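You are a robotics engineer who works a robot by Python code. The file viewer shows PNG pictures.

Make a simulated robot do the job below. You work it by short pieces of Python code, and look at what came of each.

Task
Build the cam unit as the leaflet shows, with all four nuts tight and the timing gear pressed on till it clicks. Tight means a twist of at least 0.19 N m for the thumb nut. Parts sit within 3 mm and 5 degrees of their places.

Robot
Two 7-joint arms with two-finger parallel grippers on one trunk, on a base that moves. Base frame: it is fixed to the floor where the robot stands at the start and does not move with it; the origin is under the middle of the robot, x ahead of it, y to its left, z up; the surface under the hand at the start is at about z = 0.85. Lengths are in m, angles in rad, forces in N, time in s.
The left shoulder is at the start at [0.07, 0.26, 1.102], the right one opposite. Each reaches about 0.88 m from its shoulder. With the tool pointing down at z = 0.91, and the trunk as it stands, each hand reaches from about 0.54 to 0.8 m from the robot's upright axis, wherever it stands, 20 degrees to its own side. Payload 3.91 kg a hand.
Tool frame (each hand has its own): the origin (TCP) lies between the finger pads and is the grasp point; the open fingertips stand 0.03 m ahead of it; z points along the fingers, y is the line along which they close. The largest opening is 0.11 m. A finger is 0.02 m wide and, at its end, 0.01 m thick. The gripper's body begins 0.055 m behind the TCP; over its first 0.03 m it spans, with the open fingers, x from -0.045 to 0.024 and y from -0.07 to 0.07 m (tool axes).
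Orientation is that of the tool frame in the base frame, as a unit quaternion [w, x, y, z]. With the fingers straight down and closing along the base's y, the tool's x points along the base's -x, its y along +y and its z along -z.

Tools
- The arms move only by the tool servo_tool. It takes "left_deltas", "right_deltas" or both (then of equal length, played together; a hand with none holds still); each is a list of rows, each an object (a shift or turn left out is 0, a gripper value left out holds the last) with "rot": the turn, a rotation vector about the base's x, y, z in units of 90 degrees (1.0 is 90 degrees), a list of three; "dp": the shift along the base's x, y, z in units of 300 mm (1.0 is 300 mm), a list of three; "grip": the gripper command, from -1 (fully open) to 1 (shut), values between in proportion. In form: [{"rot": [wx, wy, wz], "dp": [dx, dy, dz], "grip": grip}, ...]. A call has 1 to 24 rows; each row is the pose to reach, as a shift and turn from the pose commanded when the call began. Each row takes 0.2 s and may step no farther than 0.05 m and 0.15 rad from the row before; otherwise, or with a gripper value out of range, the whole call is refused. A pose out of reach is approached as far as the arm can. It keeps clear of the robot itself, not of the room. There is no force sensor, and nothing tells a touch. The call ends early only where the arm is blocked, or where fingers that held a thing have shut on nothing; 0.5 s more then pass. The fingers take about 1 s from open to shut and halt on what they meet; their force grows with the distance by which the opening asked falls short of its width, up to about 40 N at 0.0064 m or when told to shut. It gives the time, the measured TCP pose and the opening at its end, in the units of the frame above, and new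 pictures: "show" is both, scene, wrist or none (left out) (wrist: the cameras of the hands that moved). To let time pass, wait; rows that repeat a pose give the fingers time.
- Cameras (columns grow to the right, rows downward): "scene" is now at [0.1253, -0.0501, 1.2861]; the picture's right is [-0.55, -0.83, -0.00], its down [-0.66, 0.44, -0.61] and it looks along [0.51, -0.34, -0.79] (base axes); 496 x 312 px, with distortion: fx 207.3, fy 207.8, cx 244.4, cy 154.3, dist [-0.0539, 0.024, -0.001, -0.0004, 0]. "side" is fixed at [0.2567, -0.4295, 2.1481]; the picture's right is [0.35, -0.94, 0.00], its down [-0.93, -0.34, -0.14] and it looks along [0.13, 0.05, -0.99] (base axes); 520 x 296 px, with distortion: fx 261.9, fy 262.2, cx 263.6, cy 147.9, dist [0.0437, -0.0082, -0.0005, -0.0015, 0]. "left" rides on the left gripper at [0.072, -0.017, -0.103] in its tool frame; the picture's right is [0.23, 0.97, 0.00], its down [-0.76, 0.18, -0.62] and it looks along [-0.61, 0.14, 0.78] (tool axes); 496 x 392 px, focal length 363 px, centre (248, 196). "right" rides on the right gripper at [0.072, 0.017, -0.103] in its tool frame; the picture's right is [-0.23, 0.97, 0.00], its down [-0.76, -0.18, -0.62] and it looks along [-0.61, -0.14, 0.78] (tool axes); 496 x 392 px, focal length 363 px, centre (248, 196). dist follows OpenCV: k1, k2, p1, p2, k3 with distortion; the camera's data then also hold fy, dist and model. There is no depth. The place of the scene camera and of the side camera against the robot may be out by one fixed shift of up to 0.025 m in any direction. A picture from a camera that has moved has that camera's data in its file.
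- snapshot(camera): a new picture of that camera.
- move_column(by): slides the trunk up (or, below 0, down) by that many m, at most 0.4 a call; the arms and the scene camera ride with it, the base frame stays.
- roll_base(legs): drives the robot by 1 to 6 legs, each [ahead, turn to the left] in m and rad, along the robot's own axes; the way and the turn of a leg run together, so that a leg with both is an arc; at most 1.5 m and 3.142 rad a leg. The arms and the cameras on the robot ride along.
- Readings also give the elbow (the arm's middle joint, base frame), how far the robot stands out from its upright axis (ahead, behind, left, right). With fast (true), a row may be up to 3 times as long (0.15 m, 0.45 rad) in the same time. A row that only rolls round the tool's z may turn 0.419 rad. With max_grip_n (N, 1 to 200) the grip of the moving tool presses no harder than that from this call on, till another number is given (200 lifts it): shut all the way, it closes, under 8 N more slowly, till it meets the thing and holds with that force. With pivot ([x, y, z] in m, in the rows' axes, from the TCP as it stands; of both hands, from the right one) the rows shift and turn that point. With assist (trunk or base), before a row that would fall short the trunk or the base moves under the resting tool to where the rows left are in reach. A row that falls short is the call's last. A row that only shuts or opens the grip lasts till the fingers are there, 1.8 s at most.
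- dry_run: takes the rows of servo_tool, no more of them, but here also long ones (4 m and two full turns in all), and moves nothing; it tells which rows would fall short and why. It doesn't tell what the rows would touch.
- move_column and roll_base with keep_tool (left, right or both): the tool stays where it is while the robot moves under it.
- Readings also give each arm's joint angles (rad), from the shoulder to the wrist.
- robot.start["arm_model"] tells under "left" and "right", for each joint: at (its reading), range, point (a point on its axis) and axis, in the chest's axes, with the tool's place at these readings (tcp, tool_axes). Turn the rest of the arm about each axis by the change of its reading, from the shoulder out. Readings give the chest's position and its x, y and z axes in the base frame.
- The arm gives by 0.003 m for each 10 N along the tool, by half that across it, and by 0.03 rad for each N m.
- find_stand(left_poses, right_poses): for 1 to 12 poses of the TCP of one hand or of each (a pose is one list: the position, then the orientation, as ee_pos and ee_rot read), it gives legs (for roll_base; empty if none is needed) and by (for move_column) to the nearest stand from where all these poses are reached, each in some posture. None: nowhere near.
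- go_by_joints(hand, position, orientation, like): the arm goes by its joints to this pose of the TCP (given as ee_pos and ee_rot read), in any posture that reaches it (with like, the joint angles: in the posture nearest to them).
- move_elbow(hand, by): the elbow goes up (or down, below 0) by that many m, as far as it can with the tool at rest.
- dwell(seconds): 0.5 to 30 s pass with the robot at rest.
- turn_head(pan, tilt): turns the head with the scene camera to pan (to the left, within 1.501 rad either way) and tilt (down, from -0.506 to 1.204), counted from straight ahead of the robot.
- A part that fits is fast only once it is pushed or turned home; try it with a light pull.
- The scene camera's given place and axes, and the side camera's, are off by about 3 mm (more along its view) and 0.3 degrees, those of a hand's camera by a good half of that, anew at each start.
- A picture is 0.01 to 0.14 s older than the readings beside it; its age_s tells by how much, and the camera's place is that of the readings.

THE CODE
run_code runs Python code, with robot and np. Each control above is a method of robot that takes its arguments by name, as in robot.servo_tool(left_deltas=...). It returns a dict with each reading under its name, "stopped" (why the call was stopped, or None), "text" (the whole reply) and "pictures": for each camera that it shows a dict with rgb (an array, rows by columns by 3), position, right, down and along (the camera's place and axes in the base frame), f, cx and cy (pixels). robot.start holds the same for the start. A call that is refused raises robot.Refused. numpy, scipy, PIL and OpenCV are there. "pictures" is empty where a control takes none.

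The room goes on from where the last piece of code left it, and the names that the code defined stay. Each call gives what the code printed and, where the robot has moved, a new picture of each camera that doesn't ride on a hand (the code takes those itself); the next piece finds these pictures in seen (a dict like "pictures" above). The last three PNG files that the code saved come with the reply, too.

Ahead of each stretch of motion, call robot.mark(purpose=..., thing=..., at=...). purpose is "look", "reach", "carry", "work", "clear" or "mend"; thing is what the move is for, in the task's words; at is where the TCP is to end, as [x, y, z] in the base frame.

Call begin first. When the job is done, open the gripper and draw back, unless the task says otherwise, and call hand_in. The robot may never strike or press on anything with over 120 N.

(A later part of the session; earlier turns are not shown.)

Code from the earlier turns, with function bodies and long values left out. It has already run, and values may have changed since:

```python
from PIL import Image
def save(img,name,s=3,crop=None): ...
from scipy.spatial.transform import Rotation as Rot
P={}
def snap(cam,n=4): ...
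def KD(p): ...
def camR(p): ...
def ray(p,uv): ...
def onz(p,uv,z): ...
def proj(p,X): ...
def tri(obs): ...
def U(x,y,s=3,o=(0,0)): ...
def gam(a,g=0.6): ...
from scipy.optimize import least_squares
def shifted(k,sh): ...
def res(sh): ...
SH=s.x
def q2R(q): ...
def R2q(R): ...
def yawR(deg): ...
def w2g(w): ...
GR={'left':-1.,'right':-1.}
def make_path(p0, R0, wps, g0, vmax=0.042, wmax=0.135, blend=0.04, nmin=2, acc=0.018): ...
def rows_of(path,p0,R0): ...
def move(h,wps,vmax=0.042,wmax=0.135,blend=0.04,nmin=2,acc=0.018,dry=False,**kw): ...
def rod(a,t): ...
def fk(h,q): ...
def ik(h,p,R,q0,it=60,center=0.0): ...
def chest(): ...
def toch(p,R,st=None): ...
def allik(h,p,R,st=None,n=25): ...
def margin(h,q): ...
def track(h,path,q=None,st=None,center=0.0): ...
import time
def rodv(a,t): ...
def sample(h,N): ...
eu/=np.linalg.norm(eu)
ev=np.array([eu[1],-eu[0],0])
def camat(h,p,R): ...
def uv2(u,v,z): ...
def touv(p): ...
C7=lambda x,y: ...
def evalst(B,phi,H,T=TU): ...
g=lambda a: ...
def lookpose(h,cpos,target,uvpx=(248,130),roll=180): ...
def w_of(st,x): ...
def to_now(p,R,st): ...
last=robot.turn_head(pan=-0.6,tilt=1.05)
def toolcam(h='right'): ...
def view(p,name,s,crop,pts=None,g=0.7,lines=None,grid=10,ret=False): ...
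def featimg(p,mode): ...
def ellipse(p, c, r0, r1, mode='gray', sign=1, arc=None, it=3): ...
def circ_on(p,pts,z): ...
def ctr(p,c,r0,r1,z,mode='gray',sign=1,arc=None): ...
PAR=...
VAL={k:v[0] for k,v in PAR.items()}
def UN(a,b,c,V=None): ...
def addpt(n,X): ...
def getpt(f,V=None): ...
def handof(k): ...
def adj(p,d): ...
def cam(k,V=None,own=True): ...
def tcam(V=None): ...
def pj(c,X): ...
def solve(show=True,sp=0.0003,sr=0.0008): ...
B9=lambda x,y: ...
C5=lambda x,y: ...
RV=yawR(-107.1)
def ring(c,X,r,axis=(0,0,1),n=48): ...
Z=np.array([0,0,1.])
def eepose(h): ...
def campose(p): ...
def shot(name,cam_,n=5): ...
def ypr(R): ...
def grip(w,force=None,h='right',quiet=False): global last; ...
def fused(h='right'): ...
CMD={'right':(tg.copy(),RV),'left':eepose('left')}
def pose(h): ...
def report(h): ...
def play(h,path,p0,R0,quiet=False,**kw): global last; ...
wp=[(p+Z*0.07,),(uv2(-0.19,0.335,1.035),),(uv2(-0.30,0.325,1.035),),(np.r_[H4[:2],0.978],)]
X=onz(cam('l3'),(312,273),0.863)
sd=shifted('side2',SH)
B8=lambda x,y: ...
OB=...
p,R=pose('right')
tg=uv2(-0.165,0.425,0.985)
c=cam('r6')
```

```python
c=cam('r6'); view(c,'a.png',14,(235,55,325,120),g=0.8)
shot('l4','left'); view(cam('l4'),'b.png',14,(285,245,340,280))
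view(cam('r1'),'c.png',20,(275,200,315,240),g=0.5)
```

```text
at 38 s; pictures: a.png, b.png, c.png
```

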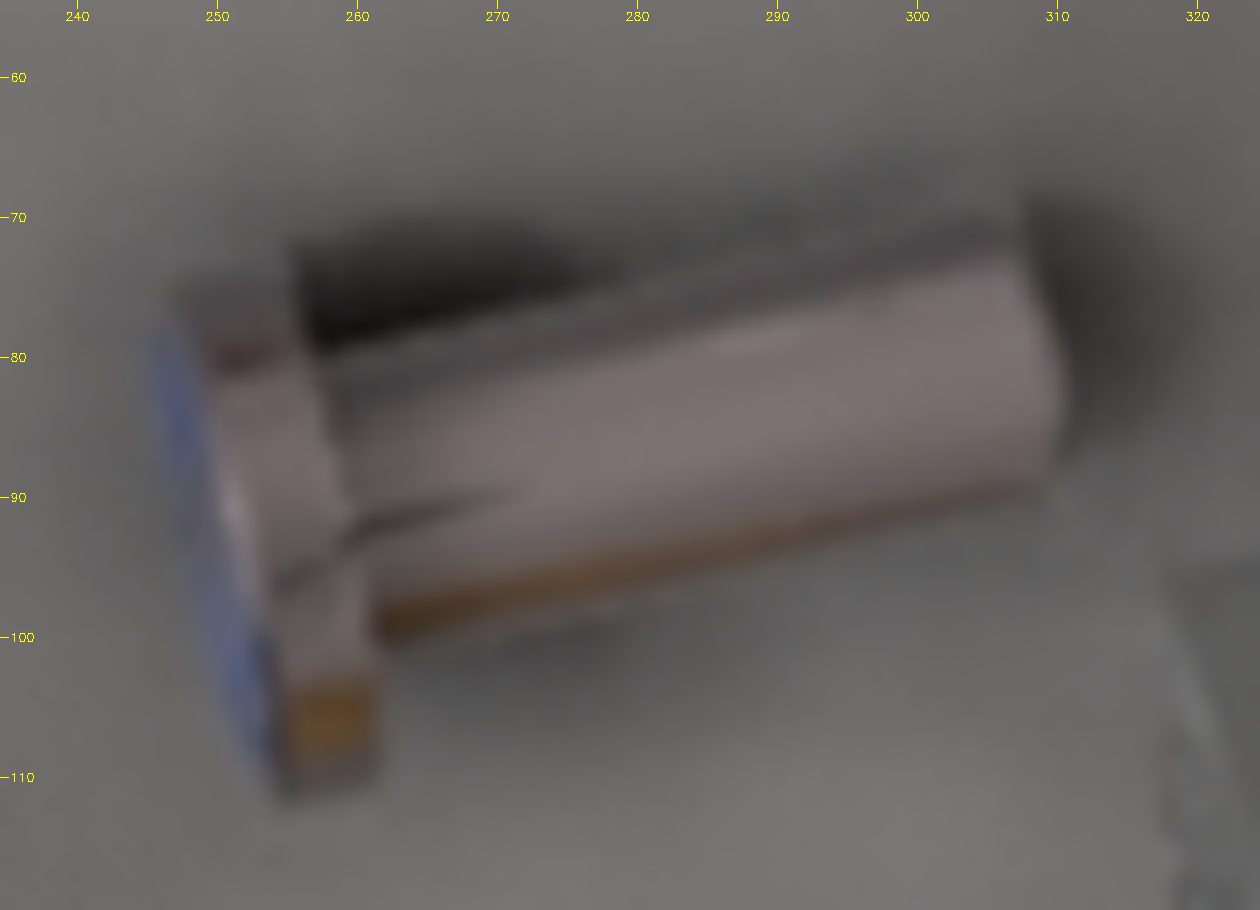

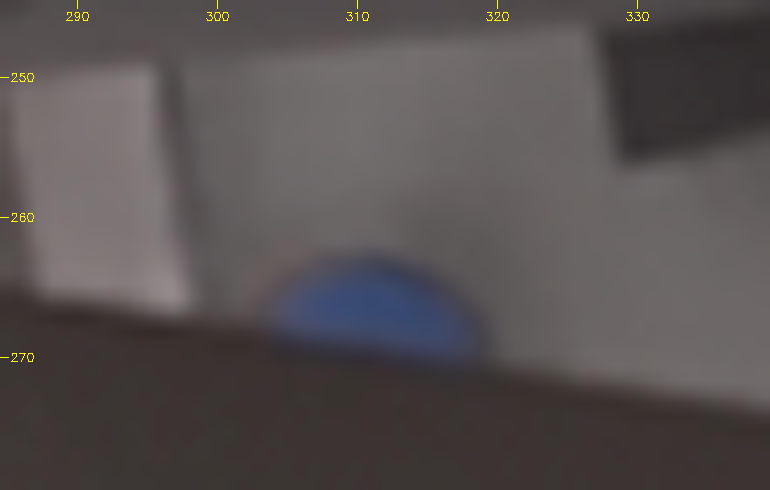

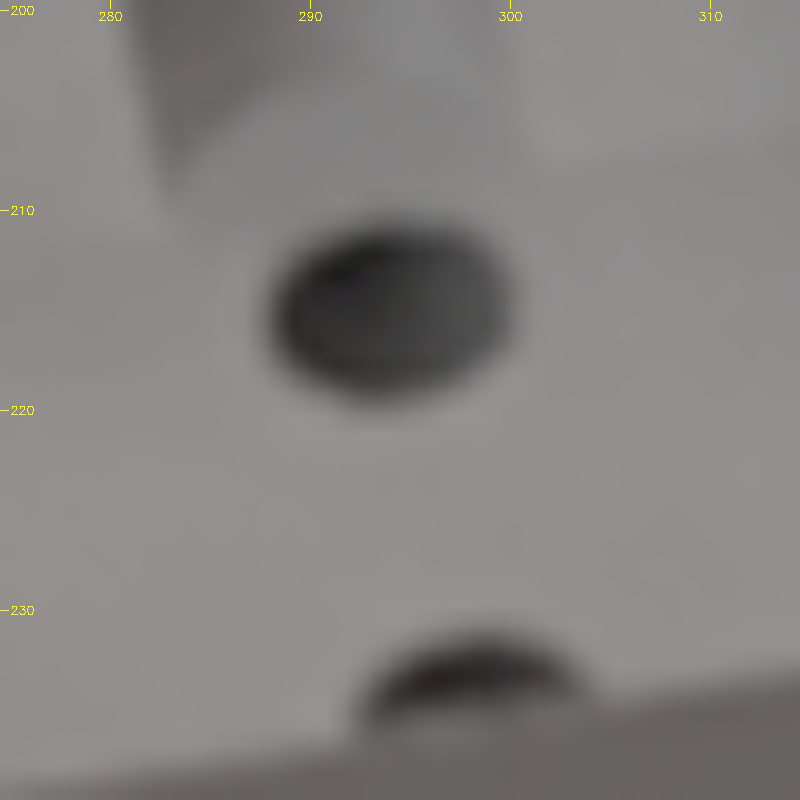

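```python
def dpoly(L,q):
    L=np.array(L); a=L[:-1];b=L[1:]; d=b-a; t=np.clip(((q-a)*d).sum(1)/(d*d).sum(1),0,1); return np.linalg.norm(a+d*t[:,None]-q,axis=1).min()
def daxis(c,uv,X,ax):
    o,d=ray(c,uv); n_=np.cross(d,ax); n_/=np.linalg.norm(n_); return (o-X)@n_
c=cam('r6'); A14=lambda x,y:np.array(U(x,y,14,(235,55))); ZT=0.8505
def mk(x):
    u,v,az,Rh,th,rs,Ls=x; tl=np.arctan((Rh-rs)/Ls); ax=np.cos(tl)*(ev*np.cos(az)+eu*np.sin(az))-Z*np.sin(tl); return uv2(u,v,ZT+Rh*np.cos(tl)),ax
def f(x):
    u,v,az,Rh,th,rs,Ls=x; X,ax=mk(x); out=[]
    for q in [(312,358),(450,325),(600,290),(1020,202),(380,655),(600,607),(900,530)]: out.append((abs(daxis(c,A14(*q),X,ax))-rs)*1500)
    for q in [(230,266),(330,799)]: out.append((abs(daxis(c,A14(*q),X,ax))-Rh)*1500)
    for q in [(292,260),(310,350),(372,630),(381,740)]: out.append(dpoly(ring(c,X,Rh,ax),A14(*q)))
    for q in [(205,370),(240,500),(270,620),(152,350),(195,600),(235,730)]: out.append(dpoly(ring(c,X-ax*th,Rh,ax),A14(*q)))
    for q in [(1027,230),(1050,320),(1066,400),(1060,460)]: out.append(dpoly(ring(c,X+ax*Ls,rs,ax),A14(*q)))
    return out
s=least_squares(f,[-0.186,0.428,0,0.012,0.005,0.0065,0.034],x_scale=[1,1,30,1,1,1,1]); print(s.x,np.round(s.fun,1))
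XT,AXT=mk(s.x); print(touv(XT),touv(AXT)); u,v,az,Rh,th,rs,Ls=s.x
view(c,'a.png',10,(235,55,325,120),g=0.8,lines=[ring(c,XT,Rh,AXT),ring(c,XT-AXT*th,Rh,AXT),ring(c,XT+AXT*Ls,rs,AXT),ring(c,XT,rs,AXT)])
c=cam('l4'); view(c,'b.png',10,(285,245,340,290),lines=[ring(c,XT-AXT*th,Rh,AXT)])
c=cam('r5'); cc,ax_,pts=ellipse(c,pj(c,UN(1.5*VAL['hp'],0,VAL['zd'])),3,14,arc=[(185,350)],it=1); print(circ_on(c,pts,UN(0,0,VAL['zd'])[2]),UN(1.5*VAL['hp'],0,VAL['zd']))
c=cam('r6'); print('rack corner bottom',touv(onz(c,U(425,45),ZT)),[touv(onz(c,U(402,76),z)) for z in(0.865,0.87,0.875)])
```

```text
[-0.1875  0.4279 -0.0595  0.0124  0.0049  0.0067  0.0333] [ 0.3  0.4  0.4 -0.1 -0.   0.2 -0.3 -1.2  0.2  0.6  0.3  0.2  0.3  0.1  0.3  0.7  0.4  0.6  0.2  0.3  0.1  0.2  0.2]
[-0.1875  0.4279  0.8627] [-0.0587  0.984  -0.1683]
(array([ 0.2308, -0.3548,  0.8979]), np.float64(0.007283748597630133)) [ 0.2309 -0.3546  0.8979]
rack corner bottom [-0.1304  0.3695  0.8505] [array([-0.1323,  0.3676,  0.865 ]), array([-0.1314,  0.3692,  0.87  ]), array([-0.1306,  0.3709,  0.875 ])]
at 38 s; pictures: a.png, b.png
```

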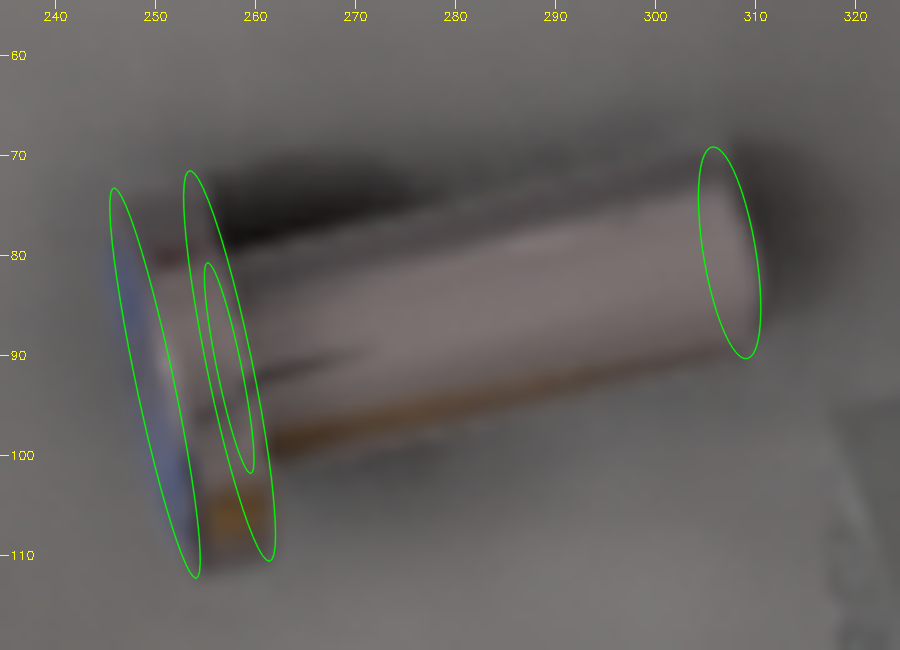

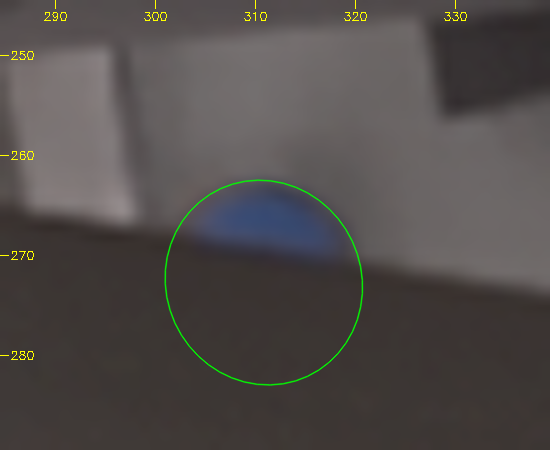

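```python
ah=AXT.copy(); ah[2]=0; ah/=np.linalg.norm(ah); HC=XT-AXT*0.00245
def frame(zax,xax):
    z=np.array(zax,float); z/=np.linalg.norm(z); x=np.array(xax,float); x=x-z*(x@z); x/=np.linalg.norm(x); return Rot.from_matrix(np.array([x,np.cross(z,x),z]).T)
b=np.radians(10); Rp=frame(-Z*np.cos(b)+ah*np.sin(b),-ah); pp_=HC-Rp.apply([0,0,0.0215]); print(ypr(Rp),touv(pp_))
g_=np.radians(70.3); Ri=frame(-Z*np.cos(g_)-ev*np.sin(g_),Z); H4=UN(-1.5*VAL['hp'],0,VAL['zd'])
pi_=H4+Z*0.015-Ri.apply([0,0,0.0215])
def sim(wps,start=None,q=None,show=3,**kw):
    p0,R0=start or pose('right'); path=make_path(p0,R0,wps,GR['right'],**kw); qs,es=track('right',path,q); c_,C_=chest()
    el=np.array([touv(c_+C_@fk('right',x)[2][3]) for x in qs]); m=np.array([margin('right',x) for x in qs])
    print('n',len(path),'maxerr',es.max().round(4),'min margins',m.min(0).round(2),'elbow u min',el[:,0].min().round(3),'end q',qs[-1].round(2),'end elbow',el[-1].round(2),'J5',touv(c_+C_@fk('right',qs[-1])[2][4]).round(2),'J6',touv(c_+C_@fk('right',qs[-1])[2][5]).round(2))
    return qs[-1]
pre=pp_-Rp.apply([0,0,0.035])
q1=sim([(pre+Z*0.045,Rp,0.042),(pre,Rp)])
q2=sim([(pp_+Z*0.1,Rp),(pi_+Z*0.06,Ri),(pi_,Ri)],(pre,Rp),q1)
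```

```text
[-20.506 -10.      0.   ] [-0.1871  0.4217  0.8843]
n 15 maxerr 0.0 min margins [1.39 0.46 0.12 0.76 0.45 1.72 0.55] elbow u min -0.346 end q [ 1.48  0.06 -2.45  1.65 -0.8  -0.28 -2.46] end elbow [-0.3   0.47  1.36] J5 [-0.17  0.39  1.18] J6 [-0.18  0.38  1.11]
n 16 maxerr 0.0204 min margins [1.34 0.47 0.   0.68 0.62 0.85 0.  ] elbow u min -0.474 end q [ 1.22  0.48 -2.57  1.31 -0.28  1.16 -3.  ] end elbow [-0.46  0.51  1.28] J5 [-0.37  0.52  1.06] J6 [-0.36  0.52  0.99]
at 38 s; pictures: none, as the robot has not moved
```

```python
for hi in (-1.5,-0.5,0.5,1.5):
  for azd in (-15,0,15,165,180,195):
    a_=np.radians(azd); Ri=frame(-Z*np.cos(g_)+(-ev*np.cos(a_)+eu*np.sin(a_))*np.sin(g_),Z); Hh=UN(hi*VAL['hp'],0,VAL['zd']); pi_=Hh+Z*0.02-Ri.apply([0,0,0.0215])
    print(hi,azd,end=' '); q2=sim([(pp_+Z*0.1,Rp),(pi_+Z*0.06,Ri),(pi_,Ri)],(pre,Rp),q1)
```

```text
-1.5 -15 n 16 maxerr 0.0717 min margins [1.34 0.47 0.   0.7  0.62 0.93 0.  ] elbow u min -0.418 end q [ 1.3   0.36 -2.57  1.41 -0.42  1.08 -3.  ] end elbow [-0.41  0.5   1.3 ] J5 [-0.31  0.5   1.09] J6 [-0.31  0.49  1.01]
-1.5 0 n 16 maxerr 0.0201 min margins [1.34 0.47 0.   0.68 0.62 0.86 0.  ] elbow u min -0.476 end q [ 1.24  0.49 -2.57  1.33 -0.29  1.15 -3.  ] end elbow [-0.46  0.51  1.28] J5 [-0.37  0.52  1.07] J6 [-0.36  0.52  0.99]
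-1.5 15 n 16 maxerr 0.0 min margins [1.34 0.47 0.13 0.65 0.62 0.94 0.  ] elbow u min -0.553 end q [ 1.15  0.68 -2.39  1.39 -0.33  1.06 -3.  ] end elbow [-0.53  0.51  1.28] J5 [-0.43  0.53  1.07] J6 [-0.42  0.52  0.99]
-1.5 165 n 27 maxerr 0.2029 min margins [0.76 0.47 0.   0.21 0.   0.8  0.  ] elbow u min -0.695 end q [-0.38  0.32 -1.11  1.85  1.46 -0.12 -2.99] end elbow [-0.66  0.11  1.07] J5 [-0.44  0.06  1.01] J6 [-0.42  0.13  0.99]
-1.5 180 n 28 maxerr 0.1217 min margins [1.35 0.47 0.   0.25 0.61 0.   0.56] elbow u min -0.478 end q [ 0.9   0.41 -2.49  1.9   0.04 -2.01 -0.35] end elbow [-0.47  0.45  1.18] J5 [-0.41  0.28  1.03] J6 [-0.39  0.22  0.99]
-1.5 195 n 28 maxerr 0.3253 min margins [1.32 0.   0.   0.   0.   1.73 0.  ] elbow u min -0.301 end q [ 1.36 -0.4  -2.57  2.51 -1.47 -0.11 -3.  ] end elbow [-0.19  0.33  1.33] J5 [-0.3   0.15  1.23] J6 [-0.34  0.19  1.18]
-0.5 -15 n 16 maxerr 0.0585 min margins [1.34 0.47 0.   0.71 0.62 0.86 0.  ] elbow u min -0.402 end q [ 1.29  0.31 -2.57  1.32 -0.39  1.15 -3.  ] end elbow [-0.39  0.5   1.29] J5 [-0.29  0.5   1.09] J6 [-0.28  0.49  1.01]
-0.5 0 n 16 maxerr 0.0034 min margins [1.34 0.47 0.   0.7  0.62 0.81 0.  ] elbow u min -0.46 end q [ 1.23  0.42 -2.57  1.27 -0.28  1.2  -3.  ] end elbow [-0.44  0.5   1.28] J5 [-0.34  0.53  1.07] J6 [-0.33  0.52  0.99]
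-0.5 15 n 16 maxerr 0.0 min margins [1.34 0.47 0.13 0.67 0.62 0.94 0.05] elbow u min -0.534 end q [ 1.15  0.63 -2.35  1.35 -0.32  1.07 -2.95] end elbow [-0.51  0.51  1.27] J5 [-0.4   0.53  1.06] J6 [-0.39  0.52  0.99]
-0.5 165 n 27 maxerr 0.1718 min margins [0.81 0.47 0.   0.25 0.   0.78 0.  ] elbow u min -0.669 end q [-0.33  0.26 -1.13  1.8   1.47 -0.14 -3.  ] end elbow [-0.63  0.11  1.06] J5 [-0.41  0.06  1.  ] J6 [-0.39  0.13  0.98]
-0.5 180 n 28 maxerr 0.1281 min margins [1.35 0.47 0.   0.27 0.57 0.   0.56] elbow u min -0.514 end q [ 0.77  0.44 -2.15  1.84 -0.35 -2.01 -0.26] end elbow [-0.49  0.43  1.16] J5 [-0.37  0.28  1.03] J6 [-0.35  0.22  0.98]
-0.5 195 n 28 maxerr 0.3354 min margins [1.33 0.   0.   0.   0.   1.73 0.  ] elbow u min -0.301 end q [ 1.39 -0.4  -2.57  2.51 -1.47 -0.14 -3.  ] end elbow [-0.19  0.34  1.33] J5 [-0.3   0.15  1.23] J6 [-0.34  0.2   1.19]
0.5 -15 n 16 maxerr 0.0466 min margins [1.34 0.47 0.   0.72 0.62 0.79 0.  ] elbow u min -0.388 end q [ 1.27  0.25 -2.57  1.23 -0.38  1.22 -3.  ] end elbow [-0.37  0.49  1.29] J5 [-0.26  0.5   1.08] J6 [-0.25  0.5   1.  ]
0.5 0 n 16 maxerr 0.0 min margins [1.34 0.47 0.05 0.71 0.62 0.78 0.  ] elbow u min -0.443 end q [ 1.22  0.37 -2.51  1.2  -0.34  1.23 -3.  ] end elbow [-0.42  0.5   1.27] J5 [-0.31  0.52  1.07] J6 [-0.3   0.52  0.99]
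0.5 15 n 16 maxerr 0.0 min margins [1.34 0.47 0.13 0.69 0.62 0.93 0.1 ] elbow u min -0.514 end q [ 1.14  0.57 -2.31  1.31 -0.33  1.07 -2.9 ] end elbow [-0.49  0.5   1.26] J5 [-0.37  0.53  1.06] J6 [-0.35  0.52  0.99]
0.5 165 n 27 maxerr 0.1474 min margins [0.87 0.47 0.   0.29 0.   0.75 0.  ] elbow u min -0.641 end q [-0.28  0.2  -1.14  1.73  1.47 -0.15 -3.  ] end elbow [-0.6   0.11  1.05] J5 [-0.38  0.06  0.99] J6 [-0.36  0.13  0.98]
0.5 180 n 28 maxerr 0.1489 min margins [1.35 0.47 0.   0.31 0.24 0.   0.56] elbow u min -0.51 end q [ 0.81  0.43 -2.15  1.83 -0.3  -2.01 -0.34] end elbow [-0.48  0.44  1.16] J5 [-0.35  0.29  1.03] J6 [-0.33  0.23  0.99]
0.5 195 n 28 maxerr 0.3471 min margins [1.33 0.   0.   0.   0.   1.73 0.  ] elbow u min -0.301 end q [ 1.41 -0.4  -2.57  2.51 -1.47 -0.17 -3.  ] end elbow [-0.18  0.34  1.34] J5 [-0.29  0.16  1.24] J6 [-0.34  0.2   1.19]
1.5 -15 n 16 maxerr 0.0367 min margins [1.34 0.47 0.   0.72 0.62 0.72 0.  ] elbow u min -0.373 end q [ 1.26  0.18 -2.57  1.13 -0.37  1.29 -3.  ] end elbow [-0.35  0.47  1.28] J5 [-0.24  0.5   1.08] J6 [-0.23  0.5   1.  ]
1.5 0 n 16 maxerr 0.0001 min margins [1.34 0.47 0.1  0.72 0.62 0.74 0.  ] elbow u min -0.423 end q [ 1.2   0.31 -2.46  1.11 -0.39  1.26 -3.  ] end elbow [-0.4   0.49  1.27] J5 [-0.28  0.52  1.07] J6 [-0.27  0.52  0.99]
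1.5 15 n 16 maxerr 0.0 min margins [1.34 0.47 0.13 0.7  0.62 0.92 0.14] elbow u min -0.493 end q [ 1.13  0.51 -2.27  1.26 -0.33  1.09 -2.86] end elbow [-0.47  0.5   1.26] J5 [-0.34  0.52  1.06] J6 [-0.32  0.52  0.99]
1.5 165 n 27 maxerr 0.087 min margins [0.92 0.47 0.   0.31 0.   0.73 0.  ] elbow u min -0.611 end q [-0.23  0.13 -1.15  1.66  1.47 -0.16 -3.  ] end elbow [-0.57  0.11  1.05] J5 [-0.35  0.06  0.99] J6 [-0.33  0.13  0.98]
1.5 180 n 28 maxerr 0.1402 min margins [1.35 0.47 0.   0.35 0.   0.   0.56] elbow u min -0.507 end q [ 0.89  0.29 -2.34  1.77  0.1  -2.01 -0.57] end elbow [-0.42  0.43  1.17] J5 [-0.33  0.27  1.03] J6 [-0.3   0.22  0.99]
1.5 195 n 28 maxerr 0.3635 min margins [1.33 0.   0.   0.   0.   1.6  0.  ] elbow u min -0.301 end q [ 1.43 -0.4  -2.57  2.51 -1.47 -0.2  -3.  ] end elbow [-0.18  0.34  1.35] J5 [-0.29  0.16  1.24] J6 [-0.33  0.2   1.19]
at 38 s; pictures: none, as the robot has not moved
```

```python
Rp=frame(-Z,ah); pp_=HC+Z*0.021; print(ypr(Rp))
wp=[(pp_+Z*0.06,Rot.from_rotvec(0.75*(Rp*RV.inv()).as_rotvec())*RV,0.04),(pp_+Z*0.025,Rp)]
q1=sim(wp)
SP=uv2(-0.365,0.452,HC[2]); b=np.radians(50); Rs=frame(-Z*np.cos(b)+eu*np.sin(b),eu); g_=np.radians(30); Ri=frame(-Z*np.cos(g_)-eu*np.sin(g_),eu)
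q2=sim([(pp_+Z*0.025,Rp),(SP+Z*0.045,RV),(SP+Z*0.021,RV),(SP-Rs.apply([0,0,0.024]),Rs)],(pp_,Rp),q1)
q3=sim([(SP+Z*0.12,RV),(H4+Z*0.09,Ri),(H4+Z*0.02-Ri.apply([0,0,0.024]),Ri)],(SP-Rs.apply([0,0,0.024]),Rs),q2)
robot.mark(purpose='mend',thing='dropped tappet',at=pp_.tolist())
move('right',wp)
shot('r7','right'); c=cam('r7')
view(c,'a.png',6,(160,20,340,180),lines=[ring(c,XT,Rh,AXT),ring(c,XT-AXT*th,Rh,AXT),ring(c,XT+AXT*Ls,rs,AXT)])
view(c,'b.png',3,(0,0,496,300),[pj(c,getpt(f)) for f in('sx,sy,st','sx+pw,bw,0','sx+pw,bw,zb','tabF','tabB','nutC','v4')],grid=20)
```

```text
[159.494   0.      0.   ]
n 15 maxerr 0.0001 min margins [1.48 0.64 0.46 0.88 0.36 1.71 1.9 ] elbow u min -0.385 end q [ 1.22  0.31 -1.91  1.48 -1.1  -0.3   0.26] end elbow [-0.38  0.49  1.28] J5 [-0.18  0.45  1.17] J6 [-0.19  0.43  1.1 ]
n 22 maxerr 0.0001 min margins [1.61 0.71 0.27 0.68 0.38 1.61 0.8 ] elbow u min -0.676 end q [ 0.88  1.03 -2.22  1.65  0.43  0.08 -2.2 ] end elbow [-0.68  0.46  1.27] J5 [-0.59  0.45  1.05] J6 [-0.53  0.45  1.  ]
n 14 maxerr 0.0001 min margins [1.43 0.54 0.23 0.4  0.2  1.6  0.8 ] elbow u min -0.677 end q [ 1.35  0.13 -2.34  1.9  -1.24 -0.07 -0.74] end elbow [-0.32  0.47  1.32] J5 [-0.22  0.33  1.17] J6 [-0.26  0.32  1.1 ]
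t 41.5 cmd [-0.1873  0.4255  0.9091] [159.5   0.    0. ] | ee [ 0.3 -1.8 -1.1] cam [-1.4  0.1  0.5] fk [-0.6 -1.  -0.8] | rot [ 3.7 -2.5 -0. ] [ 3.5 -1.1  1.8] | w 0.0413 q [ 1.22  0.31 -1.92  1.49 -1.09 -0.29  0.26] elb u -0.39 H 1.4199
at 42 s; pictures: scene, side, a.png, b.png
```

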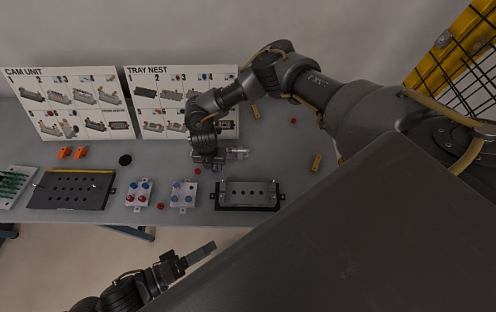

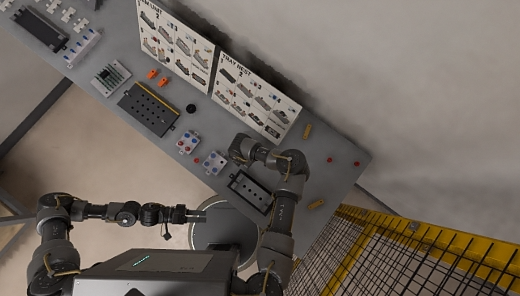

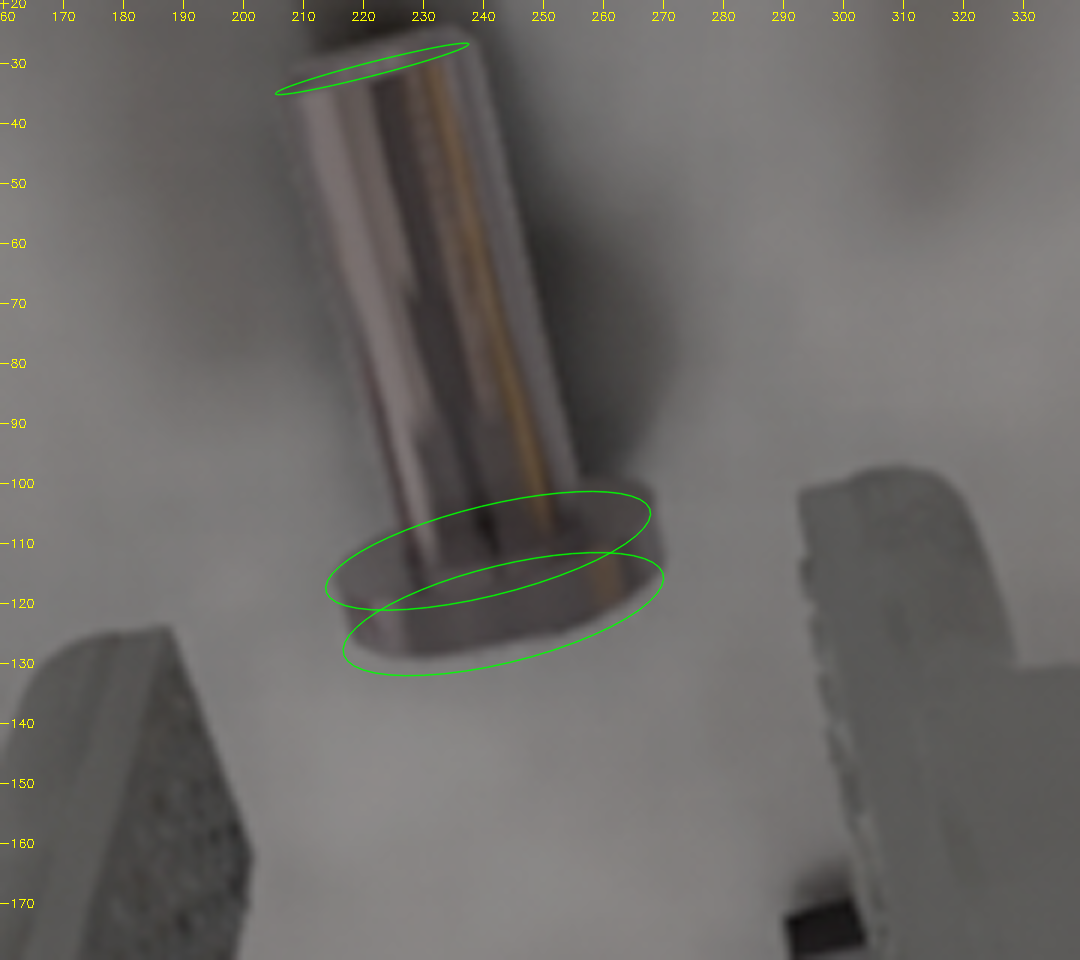

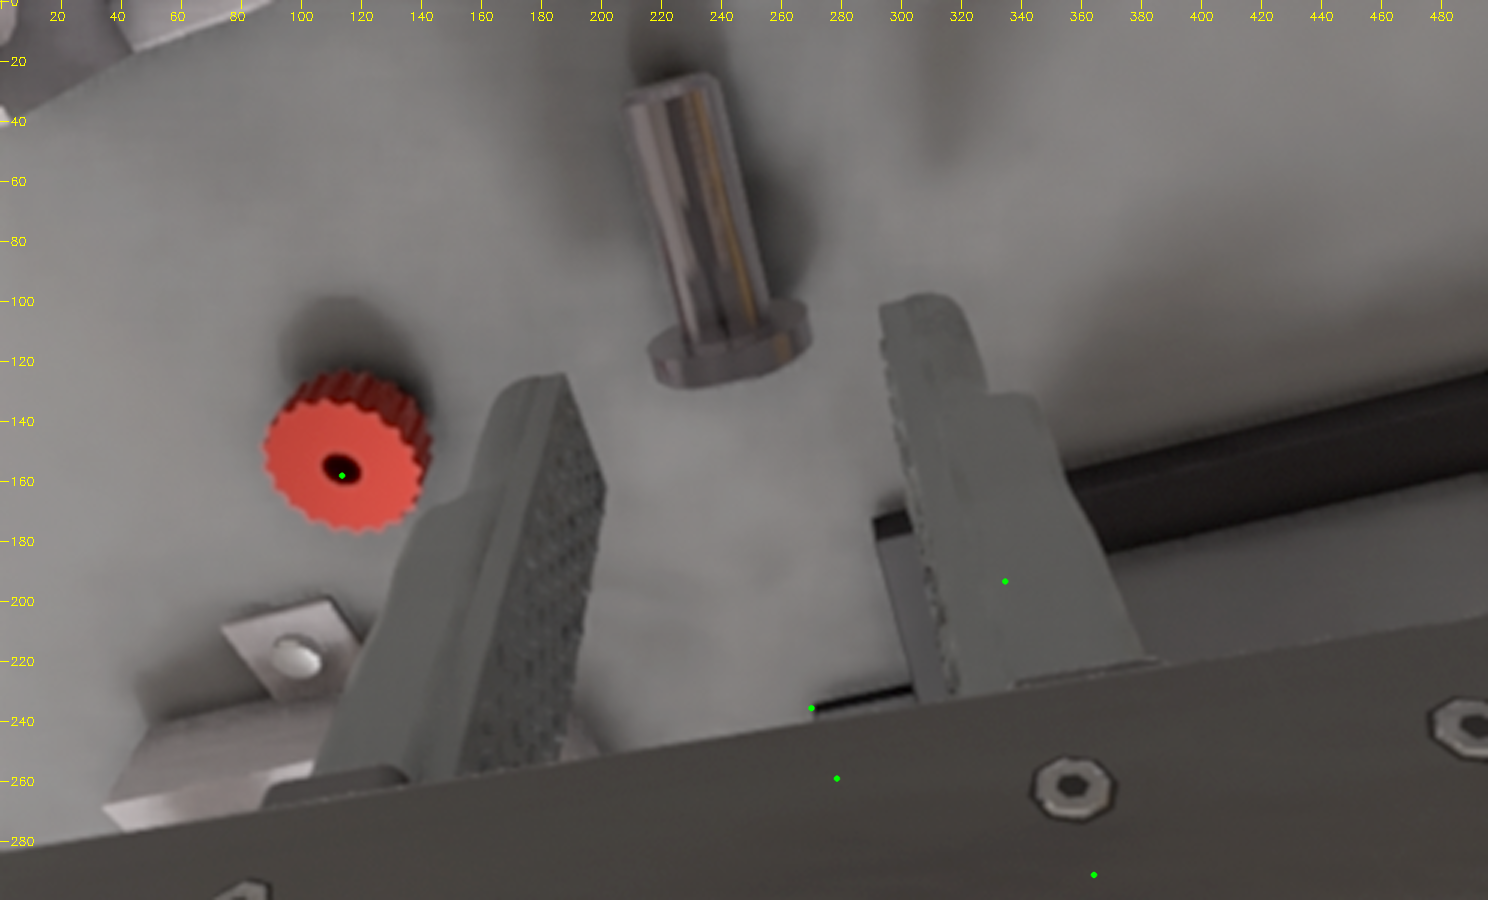

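```python
uv2_,r2=ctr(cam('r7'),U(341,468),2,11,0.866,'R',1); OB.append(('r7','nutC',uv2_,0.3))
OB+=[('r6','tabF',np.array(U(285,324)),0.5),('r6','tabB',np.array(U(377,304)),0.5),('r7','tabB',np.array(U(811,703)),0.5)]
solve(sp=0.0006,sr=0.001)
for n_ in ('v2','v3','v4','nutC','tabF','tabB'): print(n_,touv(getpt(n_)))
SP=uv2(-0.44,0.57,HC[2]); b=np.radians(50); Rs=frame(-Z*np.cos(b)+ah*np.sin(b),ah); Ri=frame(-Z*np.cos(g_)-ev*np.sin(g_),ev); H3=UN(-0.5*VAL['hp'],0,VAL['zd'])
q2=sim([(uv2(-0.38,0.44,0.91),Rp),(SP+Z*0.045,Rp),(SP+Z*0.021,Rp),(SP-Rs.apply([0,0,0.024]),Rs)])
q3=sim([(SP+Z*0.12,Rp),(H3+Z*0.09,Ri),(H3+Z*0.02-Ri.apply([0,0,0.024]),Ri)],(SP-Rs.apply([0,0,0.024]),Rs),q2)
pp_=pp_+ev*0.001
move('right',[(pp_,Rp)],nmin=4)
grip(None,6); shot('r8','right')
move('right',[(pp_+Z*0.012,Rp)],nmin=3); shot('r9','right')
time.sleep(2); shot('r10','right')
Image.fromarray(np.hstack([view(cam(k),'',4,(185,20,305,200),ret=True) for k in('r8','r9','r10')])).save('a.png')
```

```text
u=-318.84(1.18) v=324.84(0.48) z=921.88(1.16) yaw=-3.68(2.47) hp=31.85(0.20) zd=-23.95(0.31) sx=87.45(0.50) sy=27.81(0.19) pw=10.17(0.09) bw=39.99(0.21) zb=-63.86(0.48) pl=118.98(1.39) pv=54.77(1.29) zt=-68.89(1.58) st=28.75(0.31) left0=0.38(1.22) left1=-0.95(1.24) left2=-0.87(1.51) left3=-2.05(2.52) left4=-0.39(2.31) left5=-1.22(1.75) right0=0.94(0.38) right1=0.28(0.34) right2=0.94(0.50) right3=-2.04(1.86) right4=1.74(1.87) right5=-2.01(1.68) br=9.11(0.13) wx=106.50(0.60) wt=4.71(0.19) wy=24.29(0.17) wz=9.71(0.46)
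l2 [ 0.03 -0.09 -0.08 -0.23 -0.04 -0.14]; r1 [ 0.27  0.81 -0.04 -0.65  0.17  0.26]; r2 [ 0.06 -0.14  0.1   0.2  -0.01 -0.03]; r3 [-0.37 -0.18 -0.03  0.08 -0.15 -0.02]; r5 [ 0.28 -0.65 -0.11  0.34  0.06  0.32]; r6 [ 0.03 -0.14 -0.03  0.1   0.01  0.03]; r7 [ 0.23  0.22 -0.   -0.13  0.14 -0.01]; 
bad: [] cost 49.3 n 128
v2 [-0.1107  0.3501  0.8927]
v3 [-0.061   0.3004  0.8926]
v4 [-0.1108  0.3003  0.8923]
nutC [-0.1226  0.4233  0.8645]
tabF [-0.1788  0.3137  0.8501]
tabB [-0.1789  0.3369  0.8502]
n 17 maxerr 0.0001 min margins [1.73 0.75 0.21 0.65 0.38 0.64 2.68] elbow u min -0.611 end q [ 1.07  0.76 -2.35  1.74 -0.19 -1.37 -0.31] end elbow [-0.57  0.5   1.26] J5 [-0.46  0.44  1.07] J6 [-0.43  0.41  1.  ]
n 16 maxerr 0.0001 min margins [1.75 1.13 0.28 0.52 0.21 0.69 2.65] elbow u min -0.648 end q [ 1.02  0.73 -1.67  1.84 -1.17  0.01  0.06] end elbow [-0.55  0.5   1.26] J5 [-0.33  0.47  1.17] J6 [-0.33  0.43  1.1 ]
t 42.6 cmd [-0.1873  0.4265  0.8841] [159.5   0.    0. ] | ee [-1.9 -0.7 -0.1] cam [-2.2  1.1  0.8] fk [-1.7 -2.  -1. ] | rot [ 3.7 -2.5  1.9] [ 2.2 -1.1  3.9] | w 0.0413 q [ 1.18  0.3  -1.93  1.41 -1.04 -0.29  0.2 ] elb u -0.38 H 1.4199 
t 44.5 cmd [-0.1873  0.4265  0.8841] [159.5   0.    0. ] | ee [ 0.2 -0.1  1. ] cam [-0.   1.1  0.7] fk [-0.6 -1.4 -1.1] | rot [ 3.7 -2.5  1.9] [ 3.6 -0.9  3.1] | w 0.0242 q [ 1.18  0.3  -1.93  1.41 -1.04 -0.29  0.2 ] elb u -0.38 H 1.4199 
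t 45.4 cmd [-0.1873  0.4265  0.8961] [159.5   0.    0. ] | ee [0.4 0.3 1.2] cam [-2.6  1.8  1.5] fk [-0.2  0.3  0. ] | rot [ 3.7 -2.5  1.9] [ 0.6 -0.2  2.8] | w 0.0242 q [ 1.2   0.31 -1.92  1.44 -1.07 -0.29  0.23] elb u -0.38 H 1.4199
at 45 s; pictures: scene, side, a.png
```

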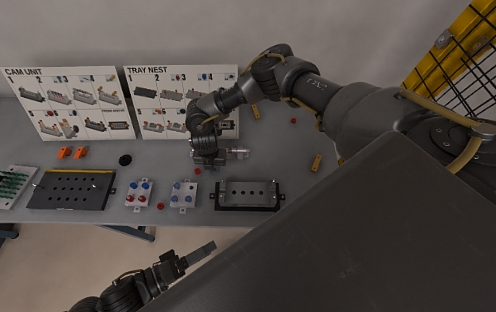

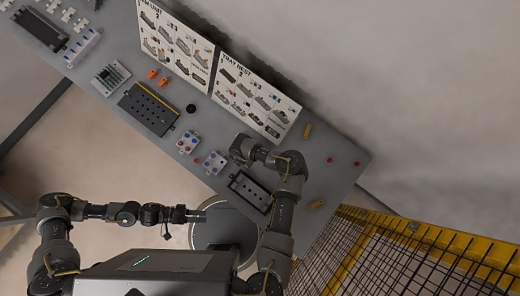

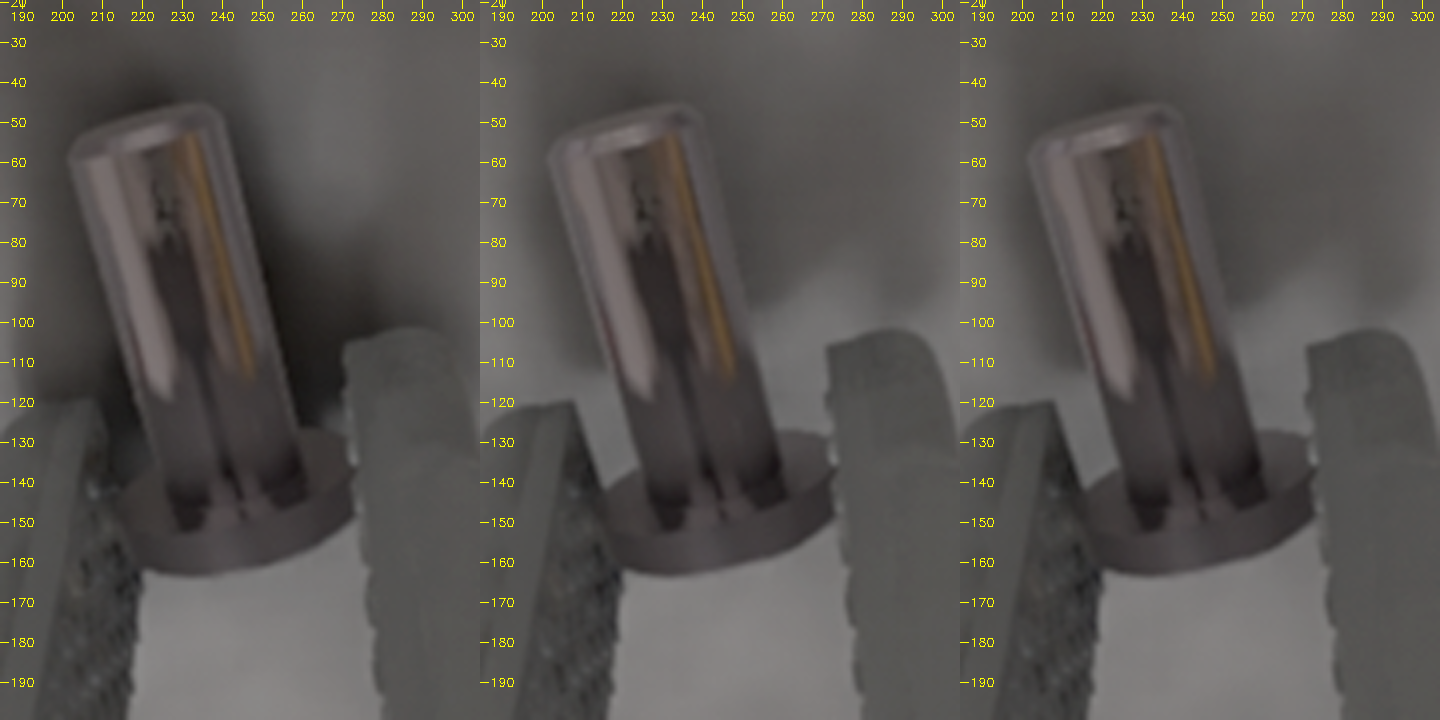

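```python
SP=uv2(-0.43,0.57,HC[2])
robot.mark(purpose='mend',thing='dropped tappet',at=(SP+Z*0.021).tolist())
move('right',[(uv2(-0.20,0.43,0.912),),(uv2(-0.39,0.44,0.912),),(SP+Z*0.045,),(SP+Z*0.0208,)],vmax=0.035,acc=0.008)
shot('r11','right')
assert last['right_width']>0.022
grip(0.036)
Rs=frame(-Z*np.cos(b)+ah*np.sin(b),ah)
# head centre in the tool frame after leaning: 6.5 mm from the tips, 2 mm toward the lower edge
hc_t=np.array([-0.002,0,0.0235])
wp=[]
for f_ in (0.25,0.5,0.75,1.0):
    R_=frame(-Z*np.cos(b*f_)+ah*np.sin(b*f_),ah); o_=np.array([0,0,0.021])*(1-f_)+hc_t*f_; wp.append((SP-R_.apply(o_),R_))
    print(min((wp[-1][0]+R_.apply([sx*0.01,0,0.03]))[2] for sx in(-1,1)))
move('right',wp)
shot('r12','right')
Image.fromarray(np.hstack([view(cam(k),'',5,(175,20,315,200),lines=[ring(cam(k),SP+AXT*0.00245,Rh,AXT),ring(cam(k),SP-AXT*0.00245,Rh,AXT),ring(cam(k),SP+AXT*0.0358,rs,AXT)],ret=True) for k in('r11','r12')])).save('a.png')
```

```text
t 48.7 cmd [-0.43    0.57    0.8839] [159.5   0.    0. ] | ee [ 1.  -0.2  2.5] cam [0.4 0.3 1.4] fk [ 1.3 -0.8  1.3] | rot [-0. -0. -0.] [-2.4  0.2  4.8] | w 0.0242 q [ 1.2   0.87 -2.01  1.46 -0.83 -0.16 -0.32] elb u -0.59 H 1.4196 
t 49.5 cmd [-0.43    0.57    0.8839] [159.5   0.    0. ] | ee [ 1.6 -1.5  1.7] cam [ 1.8 -0.1  0.3] fk [ 1.7 -2.   1.1] | rot [-0. -0. -0.] [-2.7 -0.8  4. ] | w 0.0361 q [ 1.2   0.87 -2.01  1.46 -0.83 -0.16 -0.31] elb u -0.59 H 1.4196 
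0.8528566161355928
0.8522618218224339
0.8522621568314851
0.8527827965197199
t 51.7 cmd [-0.429   0.5533  0.8797] [159.5  50.    0. ] | ee [1.1 0.1 1. ] cam [-0.2  1.5  1.1] fk [-0.1 -0.   0.8] | rot [ 1.8  0.8 -1.1] [1.  2.1 1.5] | w 0.0361 q [ 1.07  0.74 -2.3   1.73 -0.31 -1.36 -0.23] elb u -0.56 H 1.4201
at 52 s; pictures: scene, side, a.png
```

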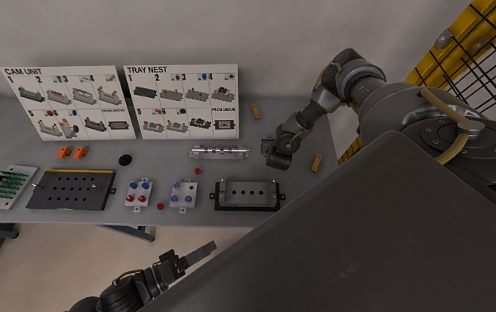

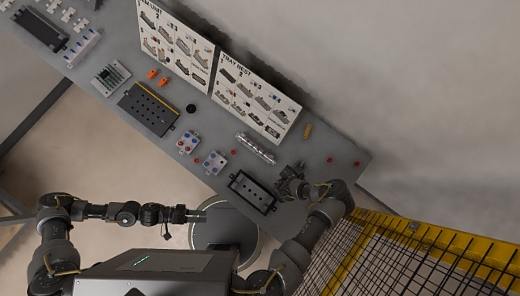

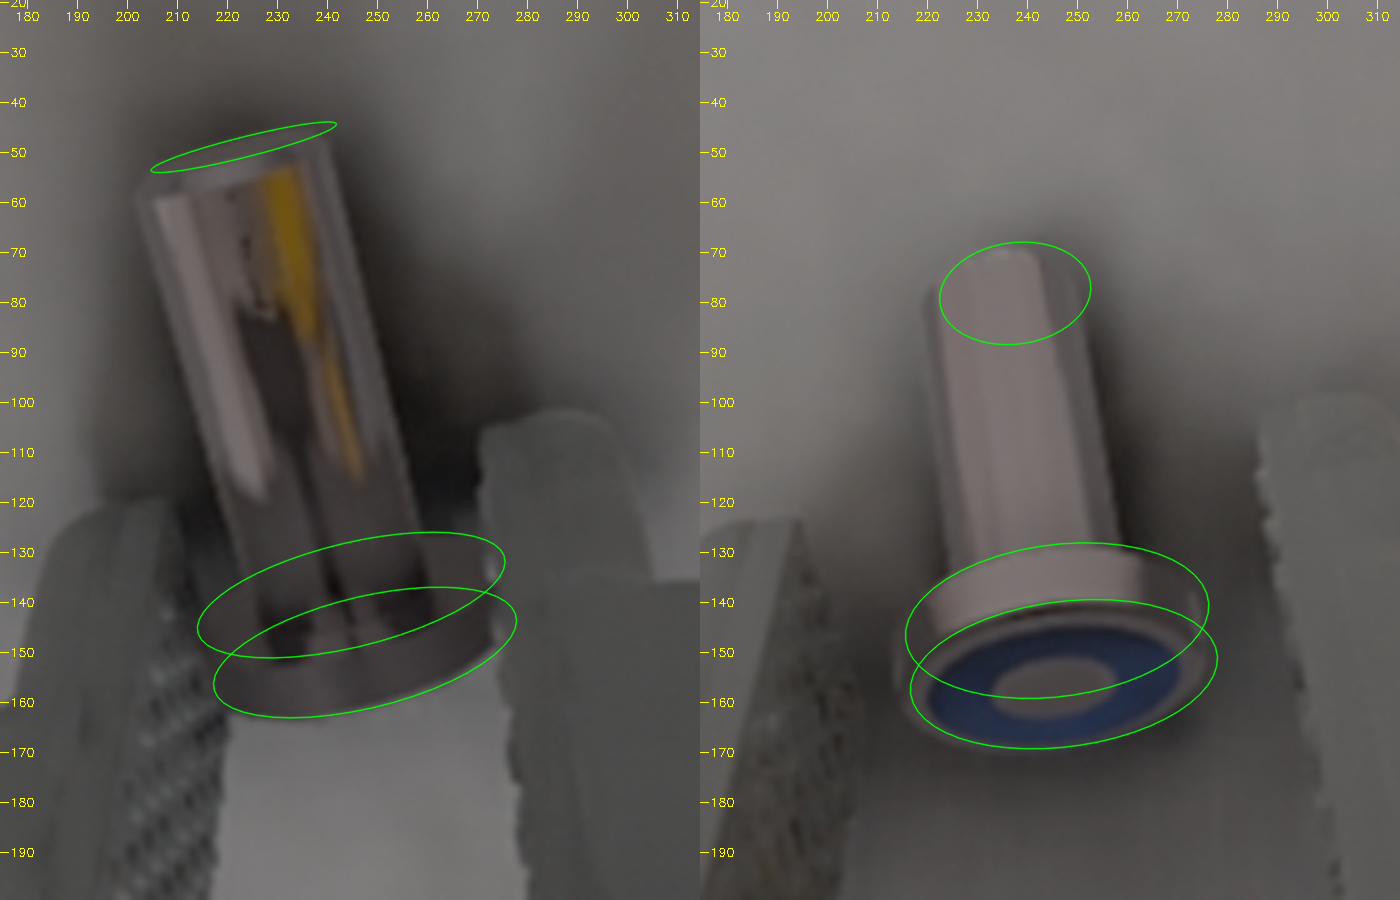

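```python
grip(None,7); shot('r13','right'); assert 0.023<last['right_width']<0.026
g_=np.radians(30.0); Ri=frame(-Z*np.cos(g_)-ev*np.sin(g_),ev); H3=UN(-0.5*VAL['hp'],0,VAL['zd'])
hov=H3+Z*(0.0358+0.008)-Ri.apply(hc_t); p,R=pose('right')
Rm=Rot.from_rotvec(0.5*(Ri*R.inv()).as_rotvec())*R
wp=[(p+Z*0.025,R),(uv2(-0.39,0.46,1.0),Rm),(hov+Z*0.03,Ri),(hov,Ri)]
sim(wp)
robot.mark(purpose='carry',thing='tappet 1',at=(hov-Z*0.03).tolist())
move('right',wp,vmax=0.035,wmax=0.12,acc=0.008)
shot('r14','right'); shot('l5','left')
c=cam('r14'); view(c,'a.png',3,(0,0,496,300),[pj(c,UN(i*VAL['hp'],0,VAL['zd'])) for i in(-1.5,-.5,.5,1.5)],grid=20)
view(cam('l5'),'b.png',10,(215,85,325,170))
Image.fromarray(np.hstack([view(cam(k),'',7,(195,45,295,180),ret=True) for k in('r13','r14')])).save('c.png')
```

```text
t 53.1 cmd [-0.429   0.5533  0.8797] [159.5  50.    0. ] | ee [ 0.7 -0.2  1.5] cam [-0.7  1.8  1.3] fk [ 0.1 -0.   0.7] | rot [ 2.   2.6 -0.3] [0.2 1.9 2.1] | w 0.024 q [ 1.07  0.74 -2.31  1.73 -0.31 -1.36 -0.23] elb u -0.56 H 1.4206 
n 14 maxerr 0.0 min margins [1.83 1.15 0.3  0.37 0.   0.62 2.65] elbow u min -0.65 end q [ 1.    0.75 -1.57  1.89 -1.25  0.01  0.1 ] end elbow [-0.56  0.5   1.26] J5 [-0.33  0.47  1.19] J6 [-0.33  0.43  1.13]
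t 57.3 cmd [-0.3348  0.3383  0.9611] [162.9 -30.    0. ] | ee [-1.5 -1.2  0.2] cam [-1.5  0.4 -0.4] fk [-0.5 -0.8 -0.1] | rot [-0.2 -2.5  1.8] [ 1.8 -0.  -0.5] | w 0.024 q [ 1.16  0.74 -1.82  1.91 -1.08  0.06  0.14] elb u -0.54 H 1.4204
at 57 s; pictures: scene, side, a.png, b.png, c.png
```

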